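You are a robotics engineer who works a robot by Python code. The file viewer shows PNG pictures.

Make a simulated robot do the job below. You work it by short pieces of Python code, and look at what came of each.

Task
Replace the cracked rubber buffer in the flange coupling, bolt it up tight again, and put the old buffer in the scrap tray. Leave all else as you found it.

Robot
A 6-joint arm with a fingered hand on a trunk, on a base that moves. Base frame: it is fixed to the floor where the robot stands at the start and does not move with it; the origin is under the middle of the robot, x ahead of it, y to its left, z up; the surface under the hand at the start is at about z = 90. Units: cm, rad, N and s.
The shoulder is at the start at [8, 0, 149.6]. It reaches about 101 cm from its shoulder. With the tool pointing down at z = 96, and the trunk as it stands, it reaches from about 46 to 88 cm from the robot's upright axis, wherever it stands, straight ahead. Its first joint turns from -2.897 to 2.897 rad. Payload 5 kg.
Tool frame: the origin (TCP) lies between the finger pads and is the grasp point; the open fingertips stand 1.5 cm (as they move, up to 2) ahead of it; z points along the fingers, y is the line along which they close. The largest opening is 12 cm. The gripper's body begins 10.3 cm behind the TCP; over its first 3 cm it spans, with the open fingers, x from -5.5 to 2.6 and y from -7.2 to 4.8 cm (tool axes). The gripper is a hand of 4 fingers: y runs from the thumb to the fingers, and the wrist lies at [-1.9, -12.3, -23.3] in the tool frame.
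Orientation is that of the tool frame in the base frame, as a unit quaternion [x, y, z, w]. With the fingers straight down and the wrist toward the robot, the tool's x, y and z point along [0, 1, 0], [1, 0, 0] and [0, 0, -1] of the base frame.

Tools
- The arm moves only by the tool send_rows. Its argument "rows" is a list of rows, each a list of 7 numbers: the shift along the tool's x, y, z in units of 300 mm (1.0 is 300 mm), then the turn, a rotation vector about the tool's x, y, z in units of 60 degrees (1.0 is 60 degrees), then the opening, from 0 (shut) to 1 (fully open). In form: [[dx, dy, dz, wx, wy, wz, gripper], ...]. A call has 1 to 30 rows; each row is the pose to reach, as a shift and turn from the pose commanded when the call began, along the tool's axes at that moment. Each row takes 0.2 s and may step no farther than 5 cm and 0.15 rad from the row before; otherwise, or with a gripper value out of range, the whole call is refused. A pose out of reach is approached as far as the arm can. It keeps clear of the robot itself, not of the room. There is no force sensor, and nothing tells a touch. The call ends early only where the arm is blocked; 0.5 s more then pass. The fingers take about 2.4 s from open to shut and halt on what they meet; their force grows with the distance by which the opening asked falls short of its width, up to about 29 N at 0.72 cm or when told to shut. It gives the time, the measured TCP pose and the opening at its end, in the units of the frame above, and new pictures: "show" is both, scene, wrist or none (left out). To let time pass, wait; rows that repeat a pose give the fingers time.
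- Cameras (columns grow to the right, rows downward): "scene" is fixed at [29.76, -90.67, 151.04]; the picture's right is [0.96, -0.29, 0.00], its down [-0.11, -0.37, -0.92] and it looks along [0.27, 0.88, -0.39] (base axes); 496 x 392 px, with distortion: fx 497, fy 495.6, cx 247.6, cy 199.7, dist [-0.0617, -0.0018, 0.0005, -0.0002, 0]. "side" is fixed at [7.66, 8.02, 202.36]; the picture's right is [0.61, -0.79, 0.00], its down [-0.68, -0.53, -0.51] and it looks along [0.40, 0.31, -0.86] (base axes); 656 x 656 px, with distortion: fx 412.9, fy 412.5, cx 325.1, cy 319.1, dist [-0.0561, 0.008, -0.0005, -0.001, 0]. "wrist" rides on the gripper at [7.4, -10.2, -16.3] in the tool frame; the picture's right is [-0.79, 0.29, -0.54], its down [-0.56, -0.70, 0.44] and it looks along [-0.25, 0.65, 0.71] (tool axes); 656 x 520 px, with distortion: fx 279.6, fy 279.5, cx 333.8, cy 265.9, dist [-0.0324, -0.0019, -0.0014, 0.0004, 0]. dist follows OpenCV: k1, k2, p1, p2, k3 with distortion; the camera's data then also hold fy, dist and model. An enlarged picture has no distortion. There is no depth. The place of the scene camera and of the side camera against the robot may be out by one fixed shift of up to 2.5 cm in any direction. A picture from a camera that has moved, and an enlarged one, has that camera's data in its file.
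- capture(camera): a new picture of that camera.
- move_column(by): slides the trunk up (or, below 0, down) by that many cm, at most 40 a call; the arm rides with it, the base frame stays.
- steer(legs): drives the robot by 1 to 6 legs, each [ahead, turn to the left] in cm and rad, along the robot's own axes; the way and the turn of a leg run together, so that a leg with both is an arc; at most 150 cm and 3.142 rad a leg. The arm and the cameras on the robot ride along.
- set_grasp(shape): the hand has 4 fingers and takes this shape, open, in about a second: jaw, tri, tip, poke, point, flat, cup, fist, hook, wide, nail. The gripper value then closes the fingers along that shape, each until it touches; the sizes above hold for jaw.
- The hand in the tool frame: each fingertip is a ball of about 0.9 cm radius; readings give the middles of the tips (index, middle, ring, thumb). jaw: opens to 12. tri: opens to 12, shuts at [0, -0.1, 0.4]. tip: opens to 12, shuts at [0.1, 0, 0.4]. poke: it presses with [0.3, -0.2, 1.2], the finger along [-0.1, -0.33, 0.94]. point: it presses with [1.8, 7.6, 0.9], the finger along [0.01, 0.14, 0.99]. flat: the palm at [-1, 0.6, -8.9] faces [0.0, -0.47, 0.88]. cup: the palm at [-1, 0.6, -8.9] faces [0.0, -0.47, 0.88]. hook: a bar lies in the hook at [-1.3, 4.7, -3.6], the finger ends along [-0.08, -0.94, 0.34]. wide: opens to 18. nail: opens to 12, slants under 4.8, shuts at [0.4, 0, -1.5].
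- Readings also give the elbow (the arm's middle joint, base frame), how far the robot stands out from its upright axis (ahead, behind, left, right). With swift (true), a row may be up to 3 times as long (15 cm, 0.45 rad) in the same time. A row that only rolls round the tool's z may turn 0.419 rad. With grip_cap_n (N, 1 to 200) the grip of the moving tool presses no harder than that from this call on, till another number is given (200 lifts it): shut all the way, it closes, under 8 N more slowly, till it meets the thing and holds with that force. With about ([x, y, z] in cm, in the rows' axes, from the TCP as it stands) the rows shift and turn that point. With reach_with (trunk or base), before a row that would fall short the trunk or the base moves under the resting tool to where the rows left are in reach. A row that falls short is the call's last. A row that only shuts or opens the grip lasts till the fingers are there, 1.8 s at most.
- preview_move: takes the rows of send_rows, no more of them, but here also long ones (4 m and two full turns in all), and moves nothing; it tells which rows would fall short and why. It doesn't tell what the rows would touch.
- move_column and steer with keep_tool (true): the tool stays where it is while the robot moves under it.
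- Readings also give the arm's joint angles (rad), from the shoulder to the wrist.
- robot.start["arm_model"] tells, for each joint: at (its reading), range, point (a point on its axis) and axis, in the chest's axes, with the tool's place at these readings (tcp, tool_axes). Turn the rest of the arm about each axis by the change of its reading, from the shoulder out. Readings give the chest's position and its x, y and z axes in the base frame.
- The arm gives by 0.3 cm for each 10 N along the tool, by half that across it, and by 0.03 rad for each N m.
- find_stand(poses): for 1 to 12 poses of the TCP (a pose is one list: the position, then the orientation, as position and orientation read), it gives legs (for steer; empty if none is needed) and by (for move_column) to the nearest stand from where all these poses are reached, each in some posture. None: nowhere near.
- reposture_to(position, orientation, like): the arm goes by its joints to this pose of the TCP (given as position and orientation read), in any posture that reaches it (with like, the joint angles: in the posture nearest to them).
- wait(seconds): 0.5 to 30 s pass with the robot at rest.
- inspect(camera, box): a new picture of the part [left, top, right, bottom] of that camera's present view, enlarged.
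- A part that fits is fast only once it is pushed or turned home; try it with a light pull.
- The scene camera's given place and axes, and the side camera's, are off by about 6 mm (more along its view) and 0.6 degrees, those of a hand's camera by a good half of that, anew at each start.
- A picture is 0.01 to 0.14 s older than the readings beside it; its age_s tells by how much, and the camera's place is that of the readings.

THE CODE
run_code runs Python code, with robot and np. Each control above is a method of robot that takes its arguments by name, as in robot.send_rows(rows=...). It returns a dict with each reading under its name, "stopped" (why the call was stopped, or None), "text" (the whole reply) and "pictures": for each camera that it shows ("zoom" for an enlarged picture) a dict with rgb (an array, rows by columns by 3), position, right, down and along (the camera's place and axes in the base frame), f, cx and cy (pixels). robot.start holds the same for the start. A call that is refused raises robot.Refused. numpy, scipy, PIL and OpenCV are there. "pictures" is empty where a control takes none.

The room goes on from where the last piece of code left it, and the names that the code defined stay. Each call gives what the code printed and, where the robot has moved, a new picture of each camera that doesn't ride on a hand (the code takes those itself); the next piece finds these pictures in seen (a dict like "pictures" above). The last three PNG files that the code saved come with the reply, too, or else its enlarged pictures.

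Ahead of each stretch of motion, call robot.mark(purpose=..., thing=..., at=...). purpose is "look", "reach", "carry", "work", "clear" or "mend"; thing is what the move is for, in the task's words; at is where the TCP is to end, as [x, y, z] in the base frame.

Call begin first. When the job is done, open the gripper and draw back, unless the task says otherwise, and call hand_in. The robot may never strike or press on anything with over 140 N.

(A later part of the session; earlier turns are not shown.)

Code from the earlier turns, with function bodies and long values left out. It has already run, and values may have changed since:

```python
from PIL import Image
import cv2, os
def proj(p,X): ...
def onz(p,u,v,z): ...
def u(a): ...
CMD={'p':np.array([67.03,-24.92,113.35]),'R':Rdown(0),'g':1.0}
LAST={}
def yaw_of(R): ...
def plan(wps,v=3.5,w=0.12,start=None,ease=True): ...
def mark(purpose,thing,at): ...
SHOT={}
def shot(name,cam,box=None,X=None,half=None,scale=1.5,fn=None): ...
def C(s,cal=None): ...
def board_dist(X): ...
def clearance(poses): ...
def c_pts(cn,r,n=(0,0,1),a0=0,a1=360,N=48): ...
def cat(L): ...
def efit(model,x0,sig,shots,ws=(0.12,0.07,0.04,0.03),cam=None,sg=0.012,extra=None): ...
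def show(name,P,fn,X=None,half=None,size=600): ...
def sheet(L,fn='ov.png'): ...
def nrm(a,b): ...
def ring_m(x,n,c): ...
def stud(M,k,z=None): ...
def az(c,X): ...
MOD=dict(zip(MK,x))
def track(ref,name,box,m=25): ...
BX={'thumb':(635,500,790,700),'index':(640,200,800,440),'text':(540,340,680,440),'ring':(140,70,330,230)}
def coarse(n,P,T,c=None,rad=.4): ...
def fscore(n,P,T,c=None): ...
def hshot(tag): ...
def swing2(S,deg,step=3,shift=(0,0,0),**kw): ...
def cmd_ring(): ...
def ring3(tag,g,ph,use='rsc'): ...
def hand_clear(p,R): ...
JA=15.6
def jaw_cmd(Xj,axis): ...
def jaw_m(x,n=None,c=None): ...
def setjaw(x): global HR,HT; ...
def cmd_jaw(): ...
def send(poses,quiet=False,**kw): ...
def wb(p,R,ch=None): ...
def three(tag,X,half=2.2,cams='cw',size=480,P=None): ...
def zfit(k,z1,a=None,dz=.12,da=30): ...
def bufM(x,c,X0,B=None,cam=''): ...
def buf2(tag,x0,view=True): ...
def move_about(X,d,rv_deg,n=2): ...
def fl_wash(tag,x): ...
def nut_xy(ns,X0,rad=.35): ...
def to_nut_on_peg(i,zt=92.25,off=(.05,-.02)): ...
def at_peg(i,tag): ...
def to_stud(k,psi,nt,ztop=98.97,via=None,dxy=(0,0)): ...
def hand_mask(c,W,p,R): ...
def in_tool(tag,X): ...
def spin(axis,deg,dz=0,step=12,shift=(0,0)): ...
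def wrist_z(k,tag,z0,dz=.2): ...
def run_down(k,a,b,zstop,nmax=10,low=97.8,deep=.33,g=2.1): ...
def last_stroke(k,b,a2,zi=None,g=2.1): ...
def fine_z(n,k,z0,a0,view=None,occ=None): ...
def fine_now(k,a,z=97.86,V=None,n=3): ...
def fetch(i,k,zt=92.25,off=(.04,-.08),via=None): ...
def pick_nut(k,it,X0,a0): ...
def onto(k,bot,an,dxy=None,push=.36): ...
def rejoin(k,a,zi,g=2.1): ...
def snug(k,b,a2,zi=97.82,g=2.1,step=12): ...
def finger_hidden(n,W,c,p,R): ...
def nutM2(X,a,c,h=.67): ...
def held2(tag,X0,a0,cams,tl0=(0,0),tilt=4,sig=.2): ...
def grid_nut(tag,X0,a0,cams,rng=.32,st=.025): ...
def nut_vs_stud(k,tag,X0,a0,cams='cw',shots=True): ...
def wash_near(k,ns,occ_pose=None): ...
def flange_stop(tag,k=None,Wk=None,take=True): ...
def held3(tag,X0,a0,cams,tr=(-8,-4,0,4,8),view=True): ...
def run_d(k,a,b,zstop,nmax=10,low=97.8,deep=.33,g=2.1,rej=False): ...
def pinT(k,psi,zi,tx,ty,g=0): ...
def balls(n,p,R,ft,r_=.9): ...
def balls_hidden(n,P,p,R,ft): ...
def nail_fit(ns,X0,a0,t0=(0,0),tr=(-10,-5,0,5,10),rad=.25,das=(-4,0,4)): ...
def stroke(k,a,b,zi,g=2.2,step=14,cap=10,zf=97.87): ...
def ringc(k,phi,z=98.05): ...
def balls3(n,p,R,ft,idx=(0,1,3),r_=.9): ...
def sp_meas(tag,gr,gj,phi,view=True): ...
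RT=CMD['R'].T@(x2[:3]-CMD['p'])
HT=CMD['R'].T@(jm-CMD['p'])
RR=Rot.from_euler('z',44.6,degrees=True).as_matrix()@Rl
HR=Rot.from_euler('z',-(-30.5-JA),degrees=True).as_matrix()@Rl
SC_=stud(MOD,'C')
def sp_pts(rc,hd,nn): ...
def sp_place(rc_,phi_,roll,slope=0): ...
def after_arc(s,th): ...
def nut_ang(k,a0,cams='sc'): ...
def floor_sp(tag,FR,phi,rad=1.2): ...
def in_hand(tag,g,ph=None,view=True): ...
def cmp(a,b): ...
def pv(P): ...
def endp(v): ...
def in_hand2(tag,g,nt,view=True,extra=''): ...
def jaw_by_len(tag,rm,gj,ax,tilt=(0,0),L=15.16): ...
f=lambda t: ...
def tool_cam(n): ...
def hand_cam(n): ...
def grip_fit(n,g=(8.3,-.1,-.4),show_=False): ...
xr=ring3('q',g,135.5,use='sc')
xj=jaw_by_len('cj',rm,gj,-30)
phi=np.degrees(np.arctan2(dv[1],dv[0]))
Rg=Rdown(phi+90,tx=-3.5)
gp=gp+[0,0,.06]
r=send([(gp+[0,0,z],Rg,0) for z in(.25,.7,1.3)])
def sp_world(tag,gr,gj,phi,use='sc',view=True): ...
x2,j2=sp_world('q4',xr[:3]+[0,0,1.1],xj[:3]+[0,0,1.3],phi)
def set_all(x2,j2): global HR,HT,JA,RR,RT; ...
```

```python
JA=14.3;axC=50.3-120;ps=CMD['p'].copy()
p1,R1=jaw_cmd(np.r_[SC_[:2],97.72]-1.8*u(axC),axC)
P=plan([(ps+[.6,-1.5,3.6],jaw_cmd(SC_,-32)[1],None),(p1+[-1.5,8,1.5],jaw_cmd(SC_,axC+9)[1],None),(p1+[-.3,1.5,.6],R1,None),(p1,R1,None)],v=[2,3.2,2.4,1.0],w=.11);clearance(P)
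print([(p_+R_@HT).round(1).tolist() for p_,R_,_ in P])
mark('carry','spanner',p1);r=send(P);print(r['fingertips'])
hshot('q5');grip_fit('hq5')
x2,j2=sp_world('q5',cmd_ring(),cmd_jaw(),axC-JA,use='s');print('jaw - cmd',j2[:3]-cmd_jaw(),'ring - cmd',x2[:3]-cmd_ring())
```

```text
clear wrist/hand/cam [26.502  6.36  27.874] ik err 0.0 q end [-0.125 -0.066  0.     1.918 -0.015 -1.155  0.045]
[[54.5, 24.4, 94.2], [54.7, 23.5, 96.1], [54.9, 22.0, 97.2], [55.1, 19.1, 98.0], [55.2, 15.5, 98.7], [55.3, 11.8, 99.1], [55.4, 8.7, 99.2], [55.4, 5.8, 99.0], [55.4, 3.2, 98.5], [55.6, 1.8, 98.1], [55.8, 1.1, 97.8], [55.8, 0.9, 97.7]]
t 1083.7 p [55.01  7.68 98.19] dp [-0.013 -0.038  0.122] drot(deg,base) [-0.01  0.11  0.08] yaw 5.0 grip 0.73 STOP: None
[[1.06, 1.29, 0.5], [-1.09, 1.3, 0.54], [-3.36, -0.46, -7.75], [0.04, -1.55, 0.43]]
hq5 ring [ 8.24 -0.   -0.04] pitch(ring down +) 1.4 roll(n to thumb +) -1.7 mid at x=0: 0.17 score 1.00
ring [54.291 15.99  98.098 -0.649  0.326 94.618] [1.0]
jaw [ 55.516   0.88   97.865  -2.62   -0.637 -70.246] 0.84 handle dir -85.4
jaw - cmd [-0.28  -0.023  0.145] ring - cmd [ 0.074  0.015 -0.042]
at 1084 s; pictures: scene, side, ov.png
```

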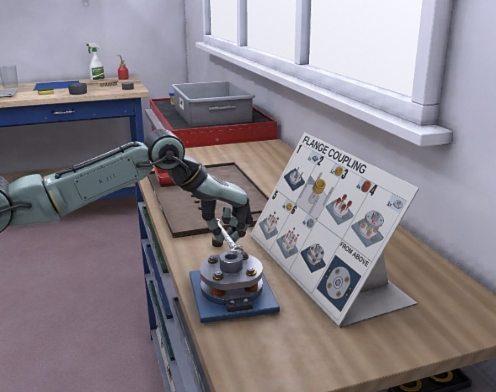

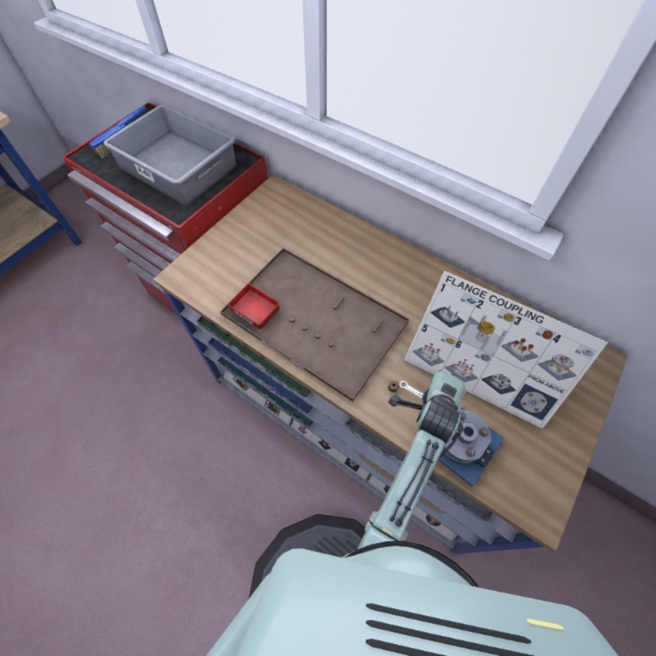

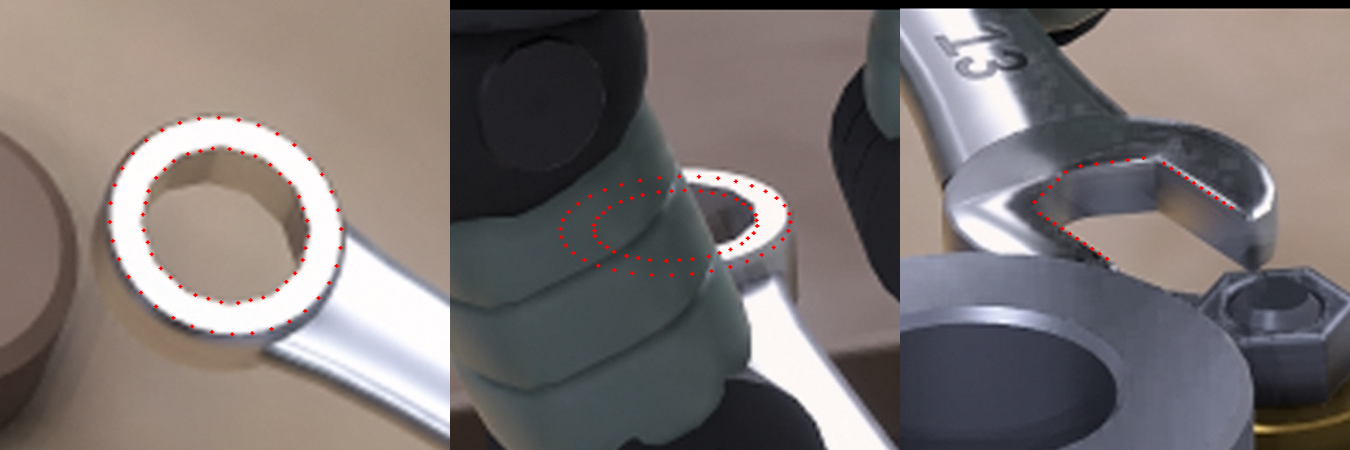

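```python
def jaw_full(x):
    P,T=jaw_m(x);d=u(x[5]);w=u(x[5]+90)
    ex=[x[:3]+a*d+s*.675*w+[0,0,z] for a in(.86,.96) for s in(-1,1) for z in(-.23,.23)]
    return np.r_[P,ex]
Xv=np.r_[SC_[:2],97.8]-1.0*u(axC)
three('q6',Xv,half=2.2,cams='cs')
j2[3:5]=[-.6,.3];P=np.r_[jaw_full(j2),nutM2(np.r_[SC_[:2],97.83],50.3,C('sq6'))[0][::2]]
sheet([show(k+'q6',P,None,X=Xv,half=2.2,size=900) for k in 'sc'])
```

```text
at 1084 s; pictures: ov.png
```

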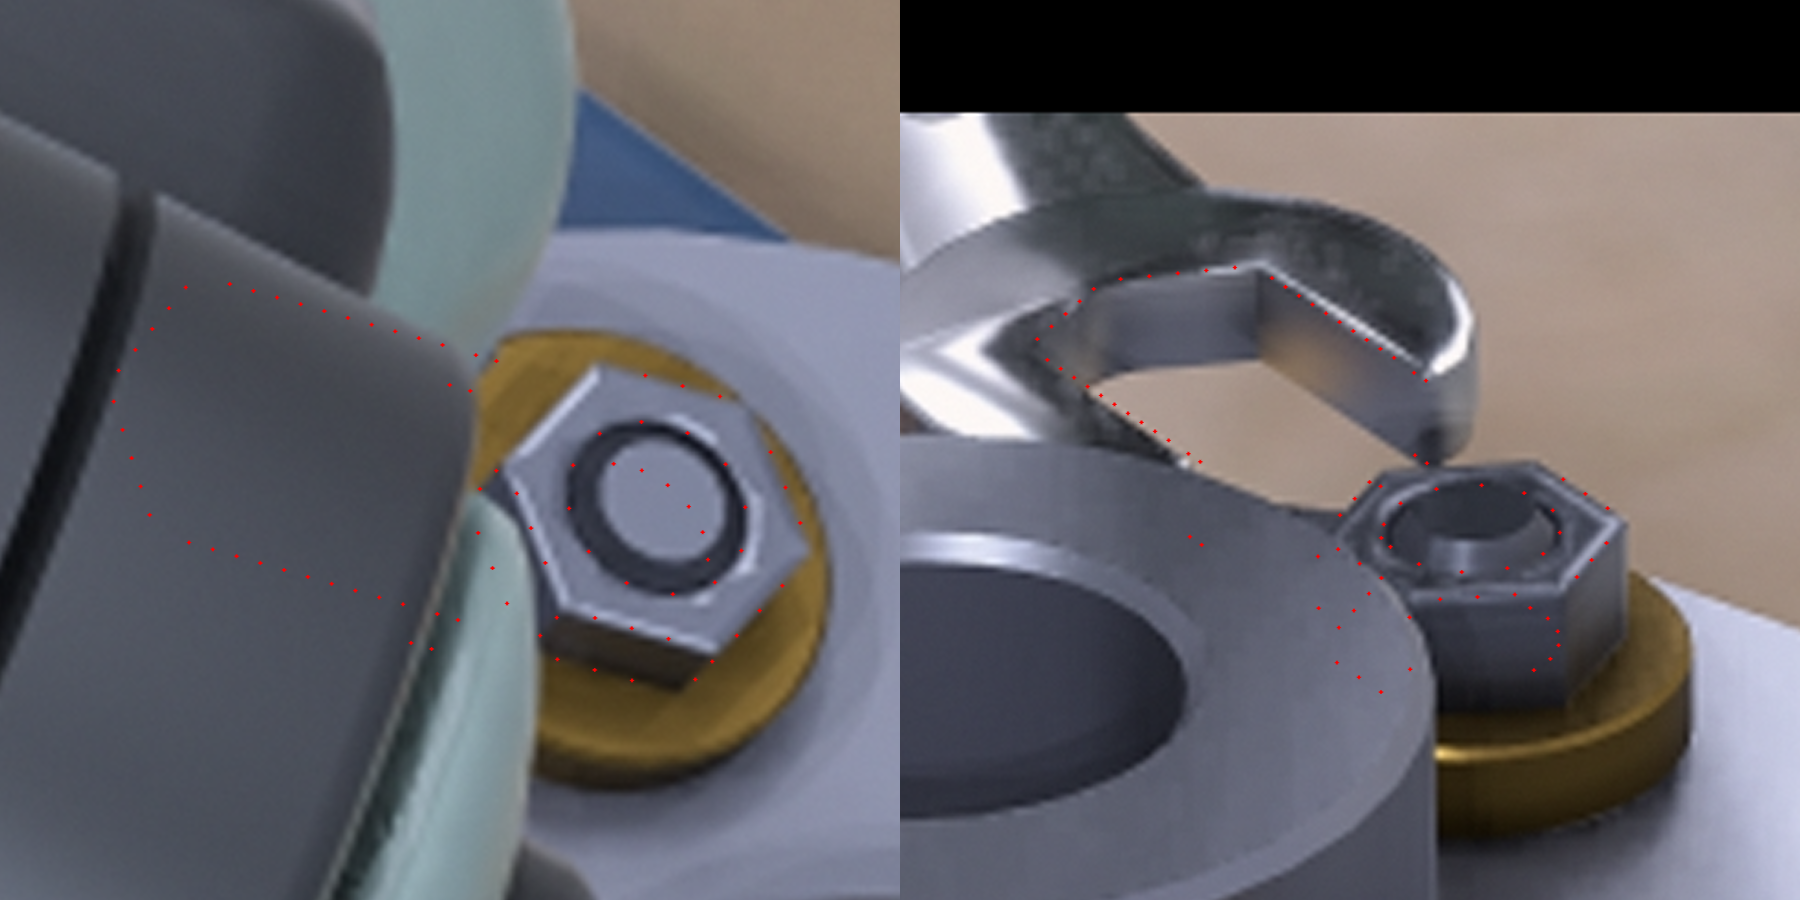

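```python
j2[5]=-70.7;j2[0]-=.01;setjaw(j2);RT=CMD['R'].T@(np.array([54.25,15.98,98.19])-CMD['p'])
def jaw_go(S,ax,pts,lat=0,**kw):
    L=[(*jaw_cmd(np.r_[S[:2],zz]+d*u(ax)+lat*u(ax+90),ax),0) for d,zz in pts];mark('work','nut of the flange coupling',L[-1][0]);return send(L,**kw)
def jaw_look(tag,S,ax,use='s'):
    hshot(tag);grip_fit('h'+tag,g=(8.25,0,-.1))
    x2,j2=sp_world(tag,cmd_ring(),cmd_jaw(),ax-JA,use=use,view=False);d=j2[:3]-S
    print('jaw vs stud: along %.3f lat %.3f z %.2f'%(d@u(ax),d@u(ax+90),j2[2]),'| vs cmd',(j2[:3]-cmd_jaw()).round(3))
    Xv=np.r_[S[:2],97.7]-.5*u(ax);three(tag+'v',Xv,half=2.2,cams='cs');j=j2.copy()
    sheet([show(k+tag+'v',jaw_full(j),None,X=Xv,half=2.2,size=750) for k in 'sc']);return x2,j2
r=jaw_go(SC_,axC,[(-1.7,97.62),(-1.55,97.56),(-1.35,97.56),(-1.13,97.56)]);print(r['fingertips'])
x2,j2=jaw_look('q7',SC_,axC)
```

```text
t 1084.9 p [55.38  7.13 97.75] dp [-0.047  0.027 -0.012] drot(deg,base) [0.05 0.02 0.05] yaw 6.0 grip 0.74 STOP: None
[[1.06, 1.29, 0.5], [-1.09, 1.3, 0.54], [-3.36, -0.46, -7.75], [0.0, -1.5, 0.45]]
hq7 ring [ 8.22 -0.04 -0.03] pitch(ring down +) 1.4 roll(n to thumb +) -2.1 mid at x=0: 0.19 score 1.00
ring [54.526 15.271 97.772 -0.137  0.69  95.474] [1.0]
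jaw [ 56.14    0.198  97.554   0.451   2.034 -69.544] 0.73 handle dir -83.9
jaw vs stud: along -1.019 lat 0.078 z 97.55 | vs cmd [ 0.112 -0.077 -0.006]
at 1085 s; pictures: scene, side, ov.png
```

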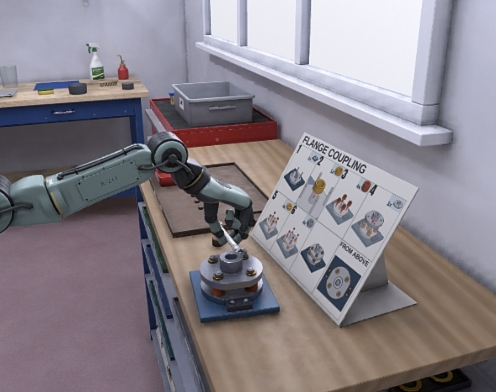

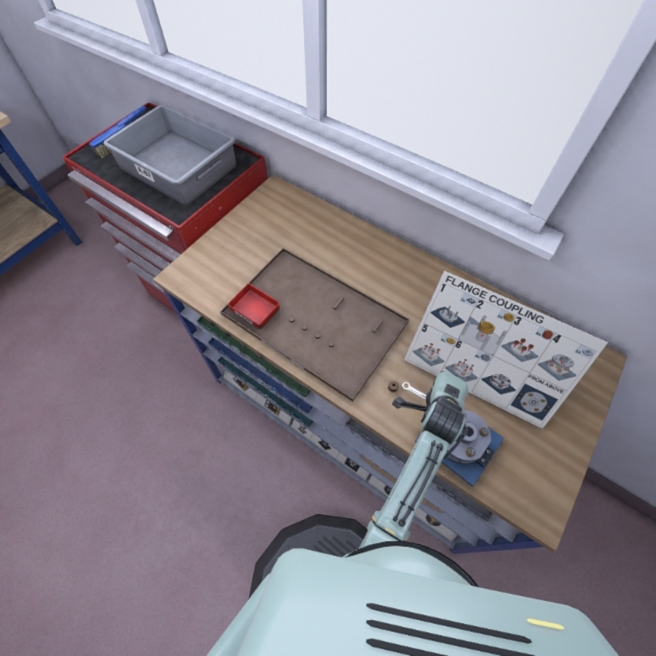

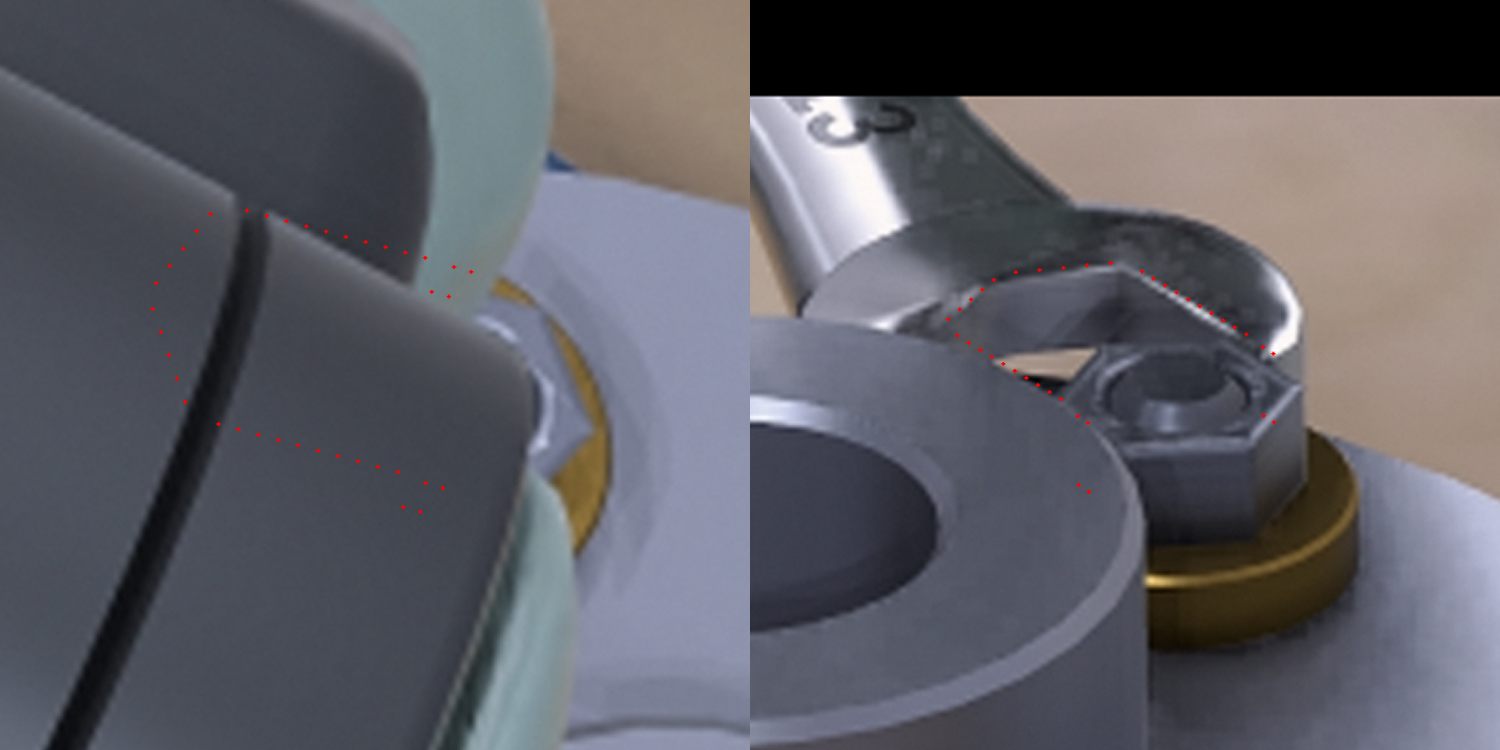

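```python
r=jaw_go(SC_,axC,[(-.85,97.56),(-.55,97.56),(-.3,97.56),(-.15,97.56)],lat=-.02)
def ring_side(tag,g,ph):
    shot('s'+tag,'side',X=g,half=3.5,fn='t');os.remove('t.png');x=np.r_[g,0,0,ph,.746,1.023];d,sc=coarse('s'+tag,*ring_m(x,0,0),rad=.8);c=C('s'+tag);x[:3]=onz(c,*proj(c,g+d)[0],g[2])
    x,_=efit(ring_m,x,[.1,.1,.002,2,2,6,.0005,.0005],['s'+tag],ws=(.08,.04,.03));return x,fscore('s'+tag,*ring_m(x,0,0))
LOG={}
def jaw_state(k,tag):
    S=stud(MOD,k);hshot(tag);xg=grip_fit('h'+tag,g=(8.25,0,-.1));g=cmd_ring();ph=np.degrees(np.arctan2(*(cmd_jaw()-g)[1::-1]))
    x,sc=ring_side(tag,g,ph+180);a=np.degrees(np.arctan2(*(S-x[:3])[1::-1]));ac=np.degrees(np.arctan2(*(S-g)[1::-1]))
    res,v=zfit(k,97.82,dz=.03);r=LAST['r']
    print('%s cmd %.2f real %.2f lag %.2f (score %.2f, len %.2f) nut %s tips'%(k,ac,a,a-ac,sc,np.linalg.norm((S-x[:3])[:2]),res),r['fingertips'][0][1],r['fingertips'][1][1],r['fingertips'][3][1],r['grip_width'])
    LOG.setdefault(k,[]).append((ac,a,res[1]));return v
V=[jaw_state('C','t0')]
AXJ=cmd_jaw()+.05*u(axC)
r=swing2(AXJ,-7,step=2.5,quiet=True);V.append(jaw_state('C','t1'));sheet(V)
```

```text
t 1086.1 p [55.72  6.22 97.64] dp [-0.028  0.043 -0.122] drot(deg,base) [0.05 0.02 0.05] yaw 6.0 grip 0.74 STOP: None
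ht0 ring [ 8.22 -0.06 -0.02] pitch(ring down +) 1.6 roll(n to thumb +) -2.0 mid at x=0: 0.17 score 1.00
C cmd -84.03 real -83.73 lag 0.30 (score 1.00, len 15.19) nut (97.801, 51.0, 0.46) tips 1.29 1.3 -1.5 0.74
ht1 ring [ 8.21 -0.05 -0.07] pitch(ring down +) 1.1 roll(n to thumb +) -2.4 mid at x=0: 0.20 score 1.00
C cmd -90.99 real -90.86 lag 0.13 (score 1.00, len 15.19) nut (97.805, 51.0, 0.49) tips 1.29 1.3 -1.58 0.74
at 1087 s; pictures: scene, side, ov.png
```

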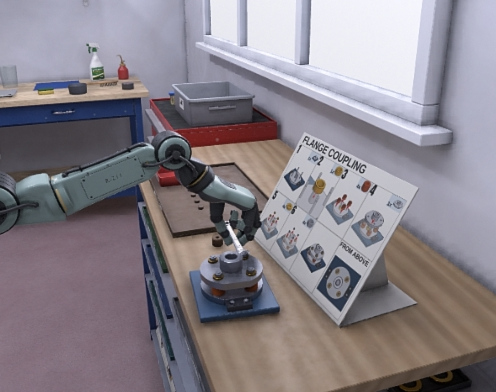

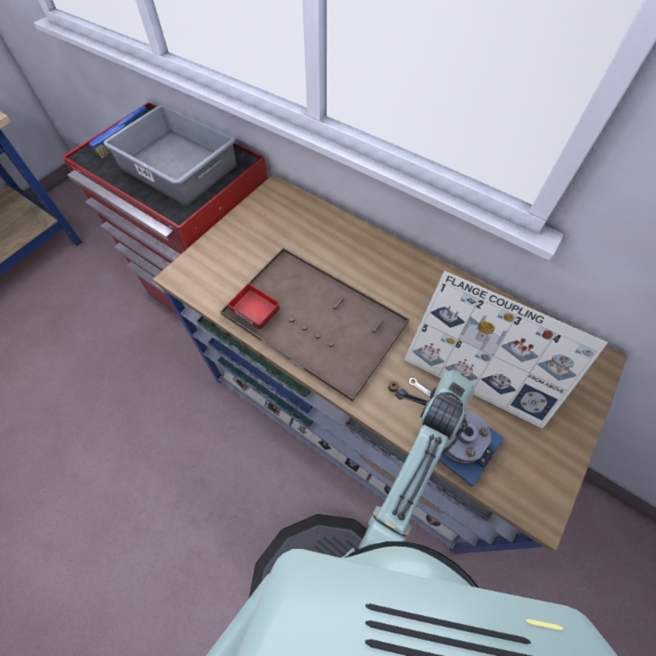

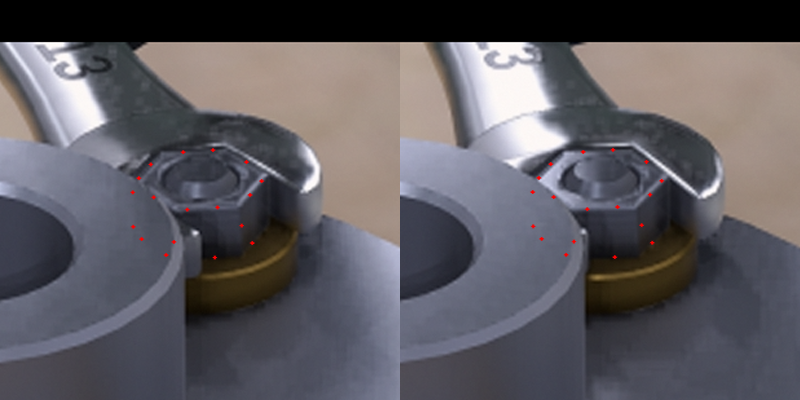

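```python
V=[]
for i in range(2):
    r=swing2(AXJ,-5,step=2.5,quiet=True);V.append(jaw_state('C','t%d'%(i+2)))
    if LOG['C'][-1][1]-LOG['C'][-1][0]>1.2: break
sheet(V)
```

```text
ht2 ring [ 8.25 -0.07  0.02] pitch(ring down +) 1.8 roll(n to thumb +) -2.6 mid at x=0: 0.19 score 1.00
C cmd -95.96 real -95.40 lag 0.57 (score 1.00, len 15.17) nut (97.805, 49.5, 0.51) tips 1.29 1.3 -1.58 0.74
ht3 ring [ 8.24 -0.07  0.01] pitch(ring down +) 1.9 roll(n to thumb +) -3.1 mid at x=0: 0.15 score 1.00
C cmd -100.94 real -100.76 lag 0.17 (score 1.00, len 15.17) nut (97.803, 36.0, 0.55) tips 1.29 1.3 -1.58 0.74
at 1089 s; pictures: scene, side, ov.png
```

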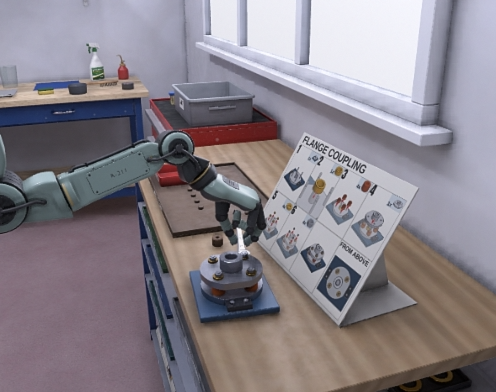

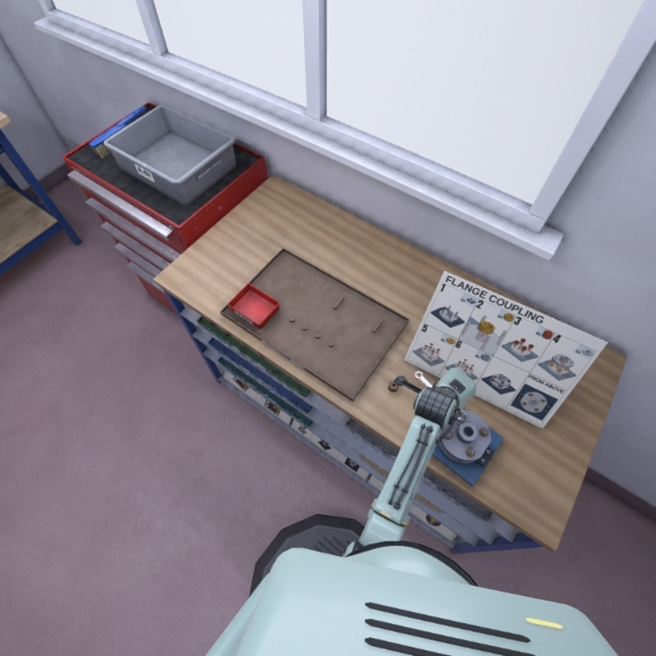

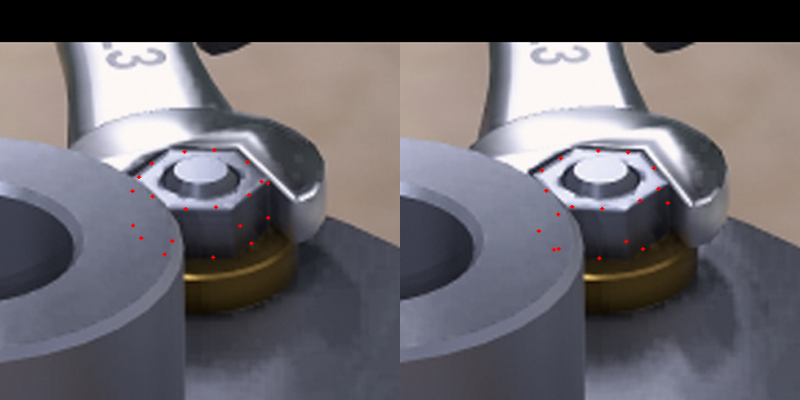

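```python
for a in(-95,-105,-115,-120,-125,-130):
    p_,R_=jaw_cmd(np.r_[SC_[:2],97.56],a);print(a,hand_clear(p_,R_),round(board_dist(p_+R_@RT-[0,0,.85])-1.1,1),wb(p_,R_))
clearance([(*jaw_cmd(np.r_[SC_[:2],97.56],a),0) for a in(-95,-105,-115)])
V=[]
for i in range(3):
    r=swing2(AXJ,-6,step=3,quiet=True);V.append(jaw_state('C','t%d'%(i+4)))
    if LOG['C'][-1][1]-LOG['C'][-1][0]>1.0: break
sheet(V)
```

```text
-95 4.92 5.3 -1.228
-105 4.41 3.4 -1.3
-115 4.22 1.7 -1.381
-120 4.25 0.9 -1.423
-125 4.36 0.3 -1.466
-130 4.54 -0.3 -1.508
clear wrist/hand/cam [23.36   1.971 15.271] ik err 0.0 q end [-0.264  0.137  0.     1.674 -0.552 -1.381  0.941]
ht4 ring [ 8.24 -0.09  0.04] pitch(ring down +) 1.8 roll(n to thumb +) -2.9 mid at x=0: 0.20 score 1.00
C cmd -106.91 real -106.28 lag 0.63 (score 1.00, len 15.17) nut (97.803, 25.5, 0.57) tips 1.23 1.3 -1.58 0.74
ht5 ring [ 8.26 -0.16  0.06] pitch(ring down +) 2.0 roll(n to thumb +) -2.9 mid at x=0: 0.18 score 0.99
C cmd -112.88 real -111.94 lag 0.95 (score 1.00, len 15.13) nut (97.811, 24.0, 0.58) tips 1.23 1.3 -1.58 0.74
ht6 ring [ 8.26 -0.24  0.1 ] pitch(ring down +) 2.0 roll(n to thumb +) -2.6 mid at x=0: 0.23 score 0.98
C cmd -118.86 real -117.43 lag 1.43 (score 1.00, len 15.13) nut (97.802, 25.5, 0.62) tips 1.23 1.3 -1.58 0.74
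at 1091 s; pictures: scene, side, ov.png
```

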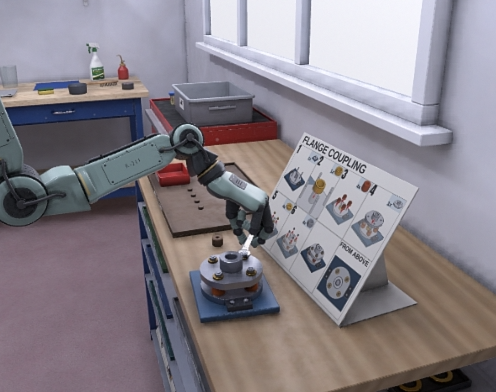

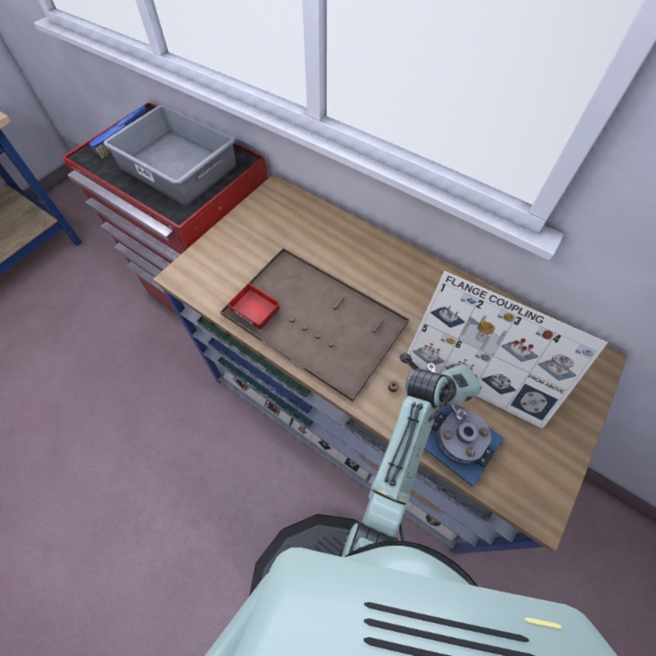

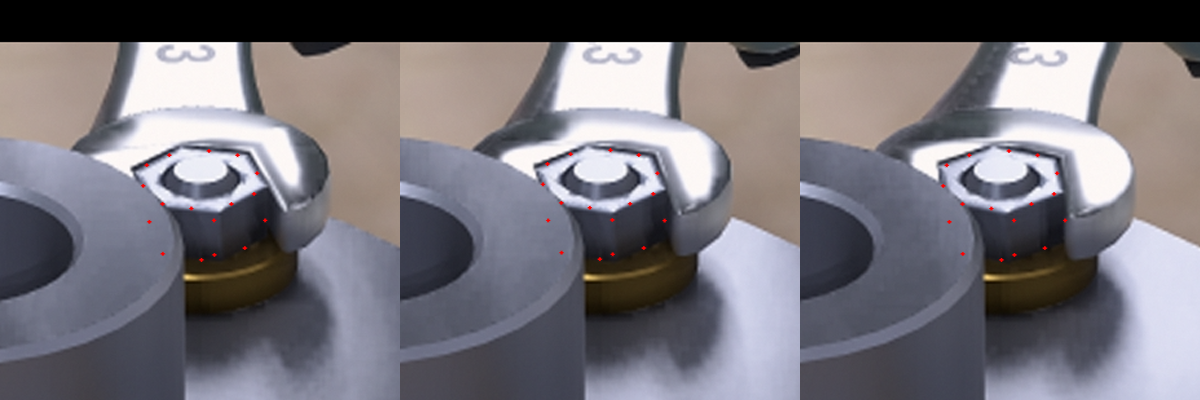

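```python
def txt(ref,n):
    d,q=track(ref,n,BX['text']);e,q2=track(ref,n,BX['thumb']);f_,q3=track(ref,n,BX['index']);return 'text %.1f (%.2f) thumb %.1f index %.1f'%(d@[-.54,.84],q,e@[-.54,.84],f_@[-.54,.84])
for ref,L in(('ht0',['ht%d'%i for i in range(1,7)]),('h20',['h21','h22','h23','h24']),('h29',['h30','h31']),('h34d',['h35_0','h35_1','h35_2','h35_3','h35_4','h36','h37','h37b']),('h41d',['h42a']),('h49',['h51','h52','h54','h55','h56','h57','h58','h59','h60','h61','h62','h63'])):
    print('ref',ref,'yaw %.1f'%yaw_of(SHOT[ref]['cmd']['R']),SHOT[ref]['cmd']['p'].round(1))
    for n in L:
        s=SHOT[n];x=grip_fit(n) if 0 else None
        print('   ',n,'t',s['r']['time_s'],'yaw %.1f'%yaw_of(s['cmd']['R']),s['cmd']['p'].round(1),txt(ref,n))
```

```text
ref ht0 yaw 5.9 [55.7  6.2 97.8]
    ht1 t 1087.0 yaw -1.1 [56.6  6.2 97.8] text -0.4 (0.92) thumb 0.7 index 0.3
    ht2 t 1087.9 yaw -6.1 [57.2  6.2 97.8] text 1.6 (0.88) thumb 0.9 index 0.9
    ht3 t 1088.7 yaw -11.1 [57.8  6.1 97.8] text 1.5 (0.85) thumb 1.4 index 0.9
    ht4 t 1089.5 yaw -17.1 [58.5  5.9 97.8] text 3.0 (0.84) thumb 2.0 index 1.2
    ht5 t 1090.2 yaw -23.1 [59.2  5.6 97.8] text 4.8 (0.81) thumb 2.2 index 1.5
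    ht6 t 1091.0 yaw -29.1 [59.8  5.3 97.8] text 8.1 (0.78) thumb 4.0 index 2.5
ref h20 yaw -29.0 [ 45.4 -14.8  97.9]
    h21 t 52.9 yaw -23.0 [ 46.2 -15.1  97.9] text -1.1 (0.95) thumb 0.0 index -0.2
    h22 t 54.5 yaw -8.0 [ 48.5 -15.7  97.9] text -1.5 (0.90) thumb -0.1 index -0.3
    h23 t 56.3 yaw 12.0 [ 51.5 -15.5  97.9] text -2.6 (0.82) thumb -0.5 index -1.3
    h24 t 58.1 yaw 36.0 [ 54.7 -13.9  97.9] text -2.7 (0.72) thumb -0.6 index -1.5
ref h29 yaw 33.7 [ 54.1 -13.9  97.2]
    h30 t 69.6 yaw 33.8 [ 54.1 -13.9  98. ] text -0.6 (0.88) thumb -0.5 index -0.2
    h31 t 71.0 yaw 33.9 [ 54.1 -13.9  99.3] text -0.8 (0.82) thumb -0.7 index -0.5
ref h34d yaw -32.7 [ 51.5 -14.2  98.2]
    h35_0 t 81.1 yaw -25.7 [ 52.4 -14.7  98.2] text 0.8 (0.96) thumb 0.1 index 0.3
    h35_1 t 82.3 yaw -13.7 [ 54.  -15.3  98.2] text -0.5 (0.91) thumb 0.0 index -0.1
    h35_2 t 83.6 yaw -0.7 [ 55.9 -15.6  98.2] text 0.7 (0.87) thumb 0.4 index 0.1
    h35_3 t 85.1 yaw 12.3 [ 57.8 -15.5  98.2] text 2.1 (0.84) thumb -0.0 index 0.3
    h35_4 t 86.6 yaw 33.3 [ 60.6 -14.4  98.2] text 1.8 (0.76) thumb 0.1 index 0.1
    h36 t 86.6 yaw 33.3 [ 60.6 -14.4  98.2] text 1.7 (0.76) thumb 0.1 index 0.1
    h37 t 87.8 yaw 30.8 [ 60.3 -14.5  98.6] text 6.4 (0.76) thumb 2.6 index 0.7
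    h37b t 89.0 yaw 30.8 [ 60.3 -14.5  99.3] text -0.8 (0.73) thumb 3.0 index 0.2
ref h41d yaw 29.0 [60.4 -8.  98.1]
    h42a t 95.0 yaw 41.0 [61.8 -7.1 98.1] text 1.7 (0.67) thumb -2.1 index 0.0
ref h49 yaw 53.6 [63.3 -5.5 98.7]
    h51 t 111.8 yaw 24.0 [59.9 -8.3 98.7] text 1.2 (0.38) thumb 2.1 index 1.5
    h52 t 113.1 yaw 24.0 [59.9 -8.3 98.3] text -1.3 (0.39) thumb 1.2 index 1.2
    h54 t 116.9 yaw -21.4 [59.2  7.7 98.5] text 2.2 (0.42) thumb 2.8 index 1.5
    h55 t 118.8 yaw -20.8 [58.9  5.7 97.8] text 3.6 (0.40) thumb 2.8 index 1.8
    h56 t 120.3 yaw -8.8 [57.5  6.  97.7] text 3.2 (0.38) thumb 3.0 index 1.4
    h57 t 122.6 yaw 18.2 [54.3  5.8 97.7] text 4.7 (0.46) thumb 1.7 index 3.3
    h58 t 125.1 yaw 11.6 [47.5  8.3 98.3] text 1.8 (0.38) thumb 2.4 index 2.9
    h59 t 127.0 yaw 11.9 [48.6  6.4 97.5] text 3.0 (0.38) thumb 2.1 index 3.0
    h60 t 128.7 yaw 20.9 [47.6  6.1 97.5] text 2.9 (0.37) thumb -0.2 index 4.2
    h61 t 130.4 yaw 36.9 [45.9  5.2 97.5] text 3.0 (0.36) thumb -0.1 index 4.4
    h62 t 133.0 yaw 73.9 [43.2  1.8 97.5] text 2.6 (0.32) thumb -0.6 index 4.5
    h63 t 137.3 yaw 45.7 [50.6 30.4 93.1] text 2.5 (0.45) thumb 2.4 index 3.8
at 1091 s; pictures: none, as the robot has not moved
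```

```python
r=swing2(AXJ,-5,step=2.5,quiet=True);v=jaw_state('C','t7');print(txt('ht0','ht7'))
V=three('t7v',CMD['p']+[2,2,2],half=9,cams='csw',size=600);sheet(V+[cv2.resize(v,(600,600))])
```

```text
ht7 ring [ 8.26 -0.25 -0.01] pitch(ring down +) 1.5 roll(n to thumb +) -2.9 mid at x=0: 0.19 score 0.97
C cmd -123.85 real -122.75 lag 1.10 (score 0.80, len 15.16) nut (97.798, 16.5, 0.63) tips 1.23 1.19 -1.58 0.74
text 7.6 (0.81) thumb 4.7 index 2.9
at 1092 s; pictures: scene, side
```

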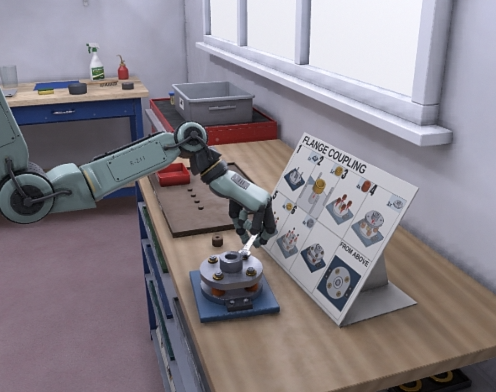

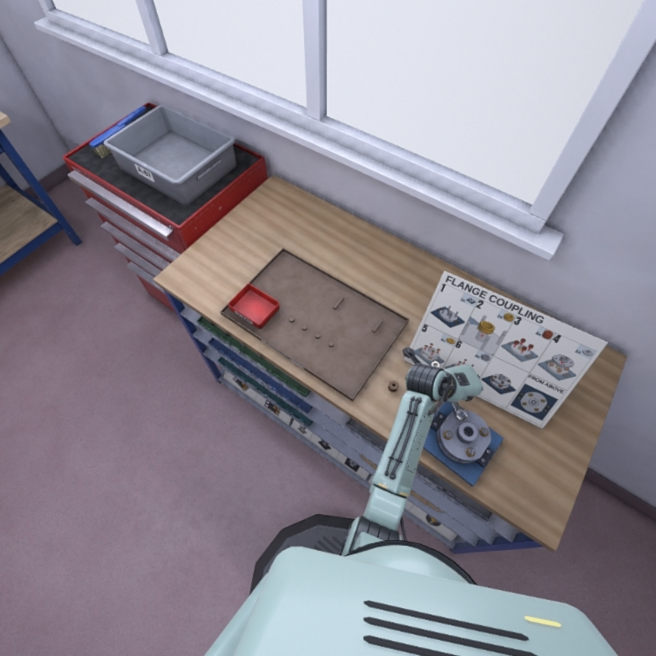

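```python
r=swing2(AXJ,-7,step=2.4,quiet=True);v=jaw_state('C','t8');print(txt('ht0','ht8'))
V=three('t8v',CMD['p']+[2,2,2],half=9,cams='cw',size=600);sheet(V+[cv2.resize(v,(600,600))])
```

```text
ht8 ring [ 8.26 -0.41 -0.03] pitch(ring down +) 1.8 roll(n to thumb +) -3.2 mid at x=0: 0.13 score 0.97
C cmd -130.83 real -129.21 lag 1.62 (score 0.35, len 15.12) nut (97.798, 4.5, 0.57) tips 1.23 1.19 -1.58 0.74
text 12.3 (0.77) thumb 6.8 index 4.2
at 1093 s; pictures: scene, side, ov.png
```

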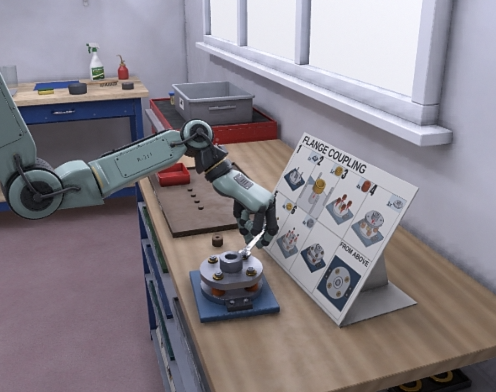

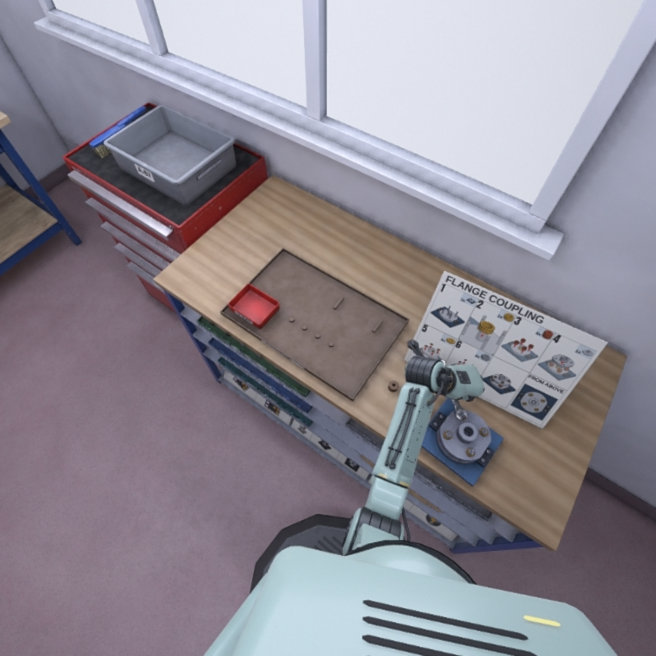

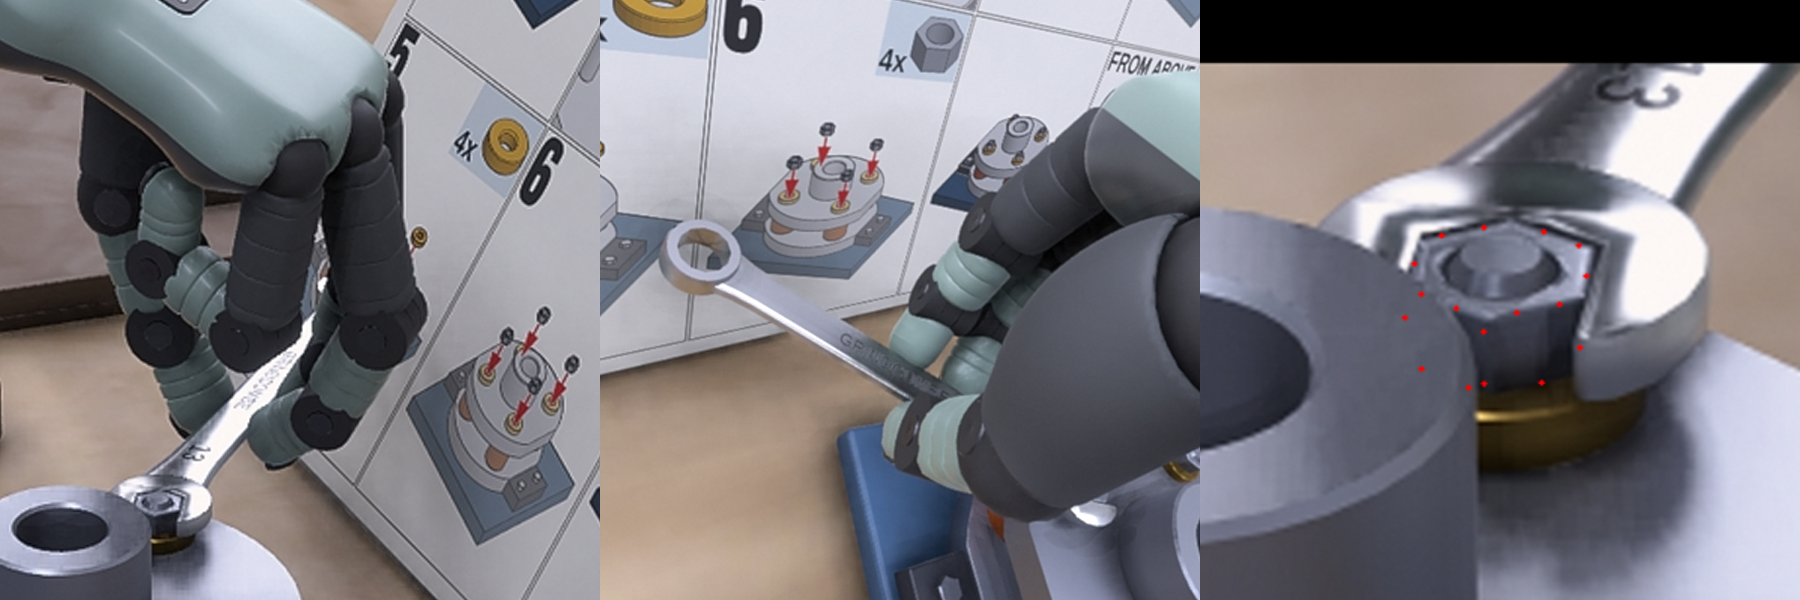

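```python
def bore_z(n,k,V=None):
    S=stud(MOD,k);c=C(n);b=az(c,S)
    def model(x,n_,c_):
        o=np.r_[S[:2],0]+x[0]*c['right']+x[1]*c['down']
        return cat([c_pts(o+[0,0,97.95],.30,a0=b-80,a1=b+80,N=30),c_pts(o+[0,0,x[2]],x[3],a0=b-100,a1=b+100,N=40)])
    out=[]
    for z0 in(97.80,97.83):
        x,sd=efit(model,np.array([0,0,z0,.43]),[.02,.02,.05,.003],[n],ws=(.04,.03,.02),sg=.005);out.append(x)
    if V is not None: V.append(show(n,model(x,n,c)[0][::2],None,X=S-[0,0,.1],half=.9,size=380))
    return [round(float(o[2]),4) for o in out],round(float(x[3]),3)
shot('cnow','scene',X=np.r_[SC_[:2],97.6],half=3,fn='t');os.remove('t.png')
V=[]
for n in('sc0','sc26','caC','cnow'): print(n,bore_z(n,'C',V))
V2=[]
for k in 'ABD': print(k,bore_z('sc0',k,V2),bore_z('ca'+k,k,V2))
Image.fromarray(np.concatenate([np.concatenate(V,1),np.concatenate(V2[:4],1)],0)).save('ov.png')
```

```text
sc0 ([97.8362, 97.8363], 0.434)
sc26 ([97.7979, 97.8209], 0.43)
caC ([97.8338, 97.8339], 0.433)
cnow ([97.8024, 97.8035], 0.433)
A ([97.8308, 97.8309], 0.433) ([97.8425, 97.8427], 0.435)
B ([97.8365, 97.8365], 0.432) ([97.8358, 97.8359], 0.433)
D ([97.8414, 97.8415], 0.432) ([97.8425, 97.8426], 0.435)
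at 1093 s; pictures: ov.png
```

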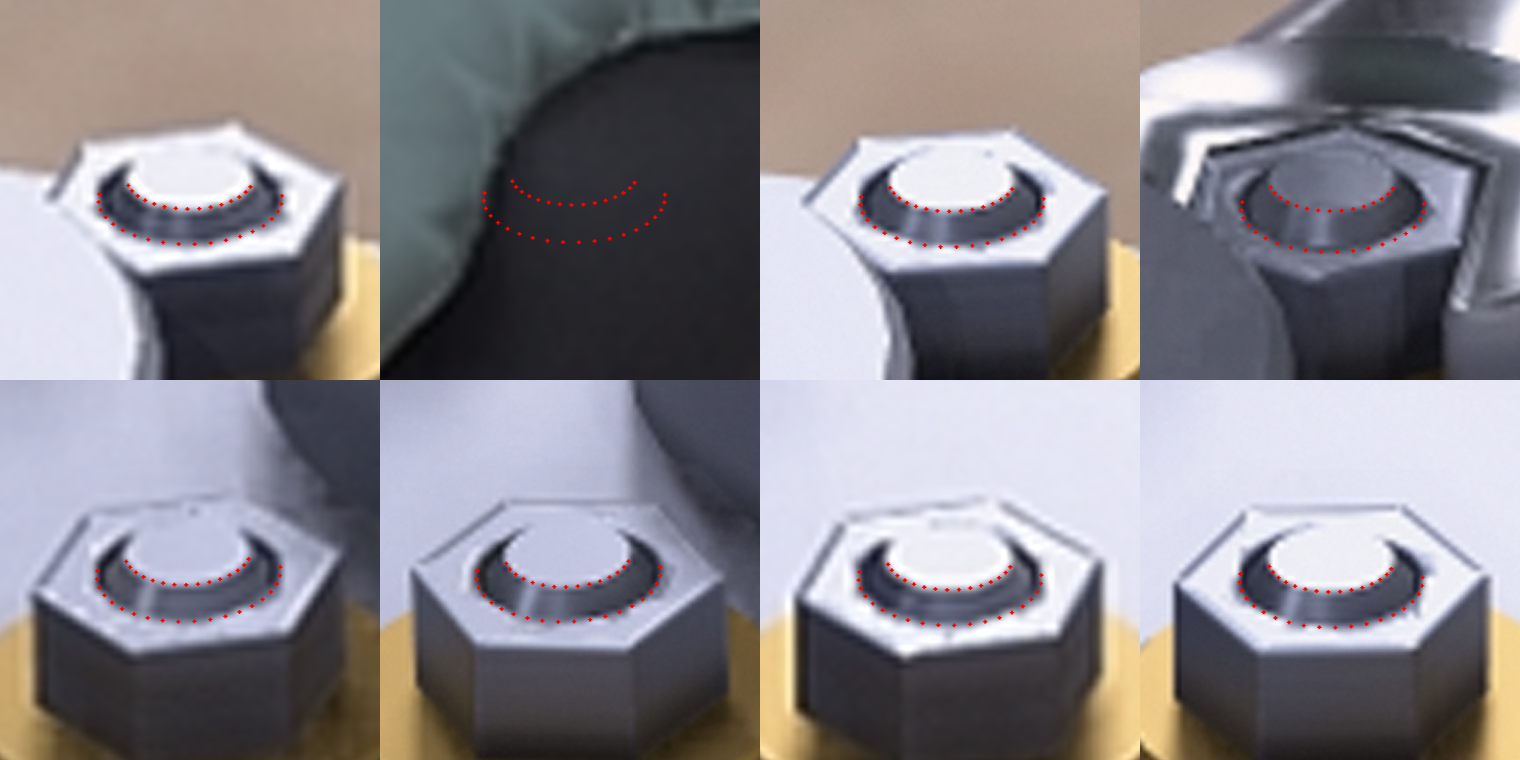

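```python
a=robot.capture(camera='side')['pictures']['side']['rgb'];b=robot.capture(camera='scene')['pictures']['scene']['rgb'];c_=robot.capture(camera='wrist')['pictures']['wrist']['rgb']
from PIL import Image
Image.fromarray(a).save('a_side.png');Image.fromarray(b).save('a_scene.png');Image.fromarray(c_).save('a_wrist.png')
```

```text
at 1093 s; pictures: a_side.png, a_scene.png, a_wrist.png
```

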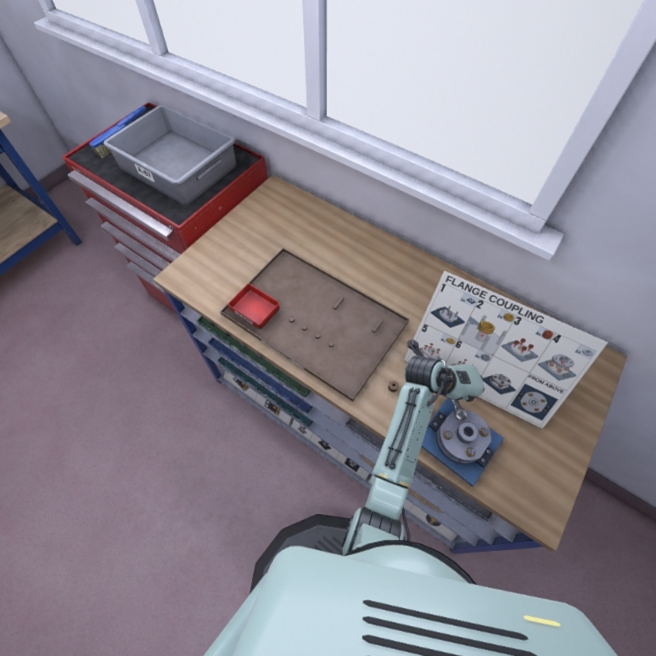

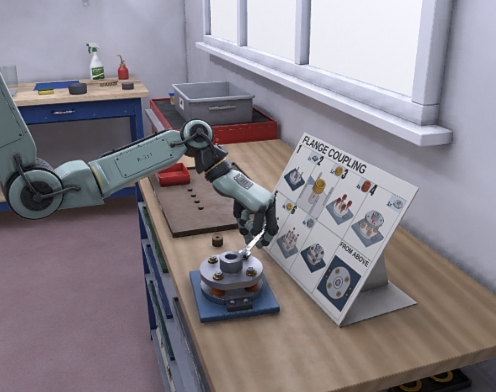

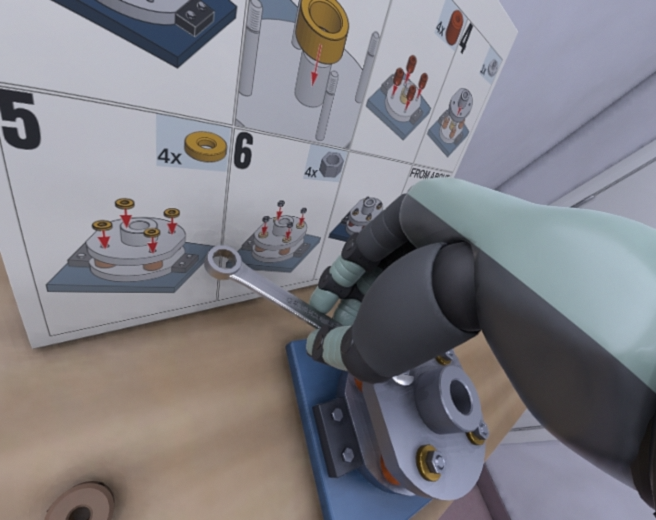

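```python
z1=robot.inspect(camera='side',box=[400,260,620,440])['pictures']['zoom']['rgb']
z2=robot.inspect(camera='side',box=[470,340,590,435])['pictures']['zoom']['rgb']
z3=robot.inspect(camera='scene',box=[280,190,400,330])['pictures']['zoom']['rgb']
Image.fromarray(z1).save('b1.png');Image.fromarray(z2).save('b2.png');Image.fromarray(z3).save('b3.png')
```

```text
at 1093 s; pictures: b1.png, b2.png, b3.png
```

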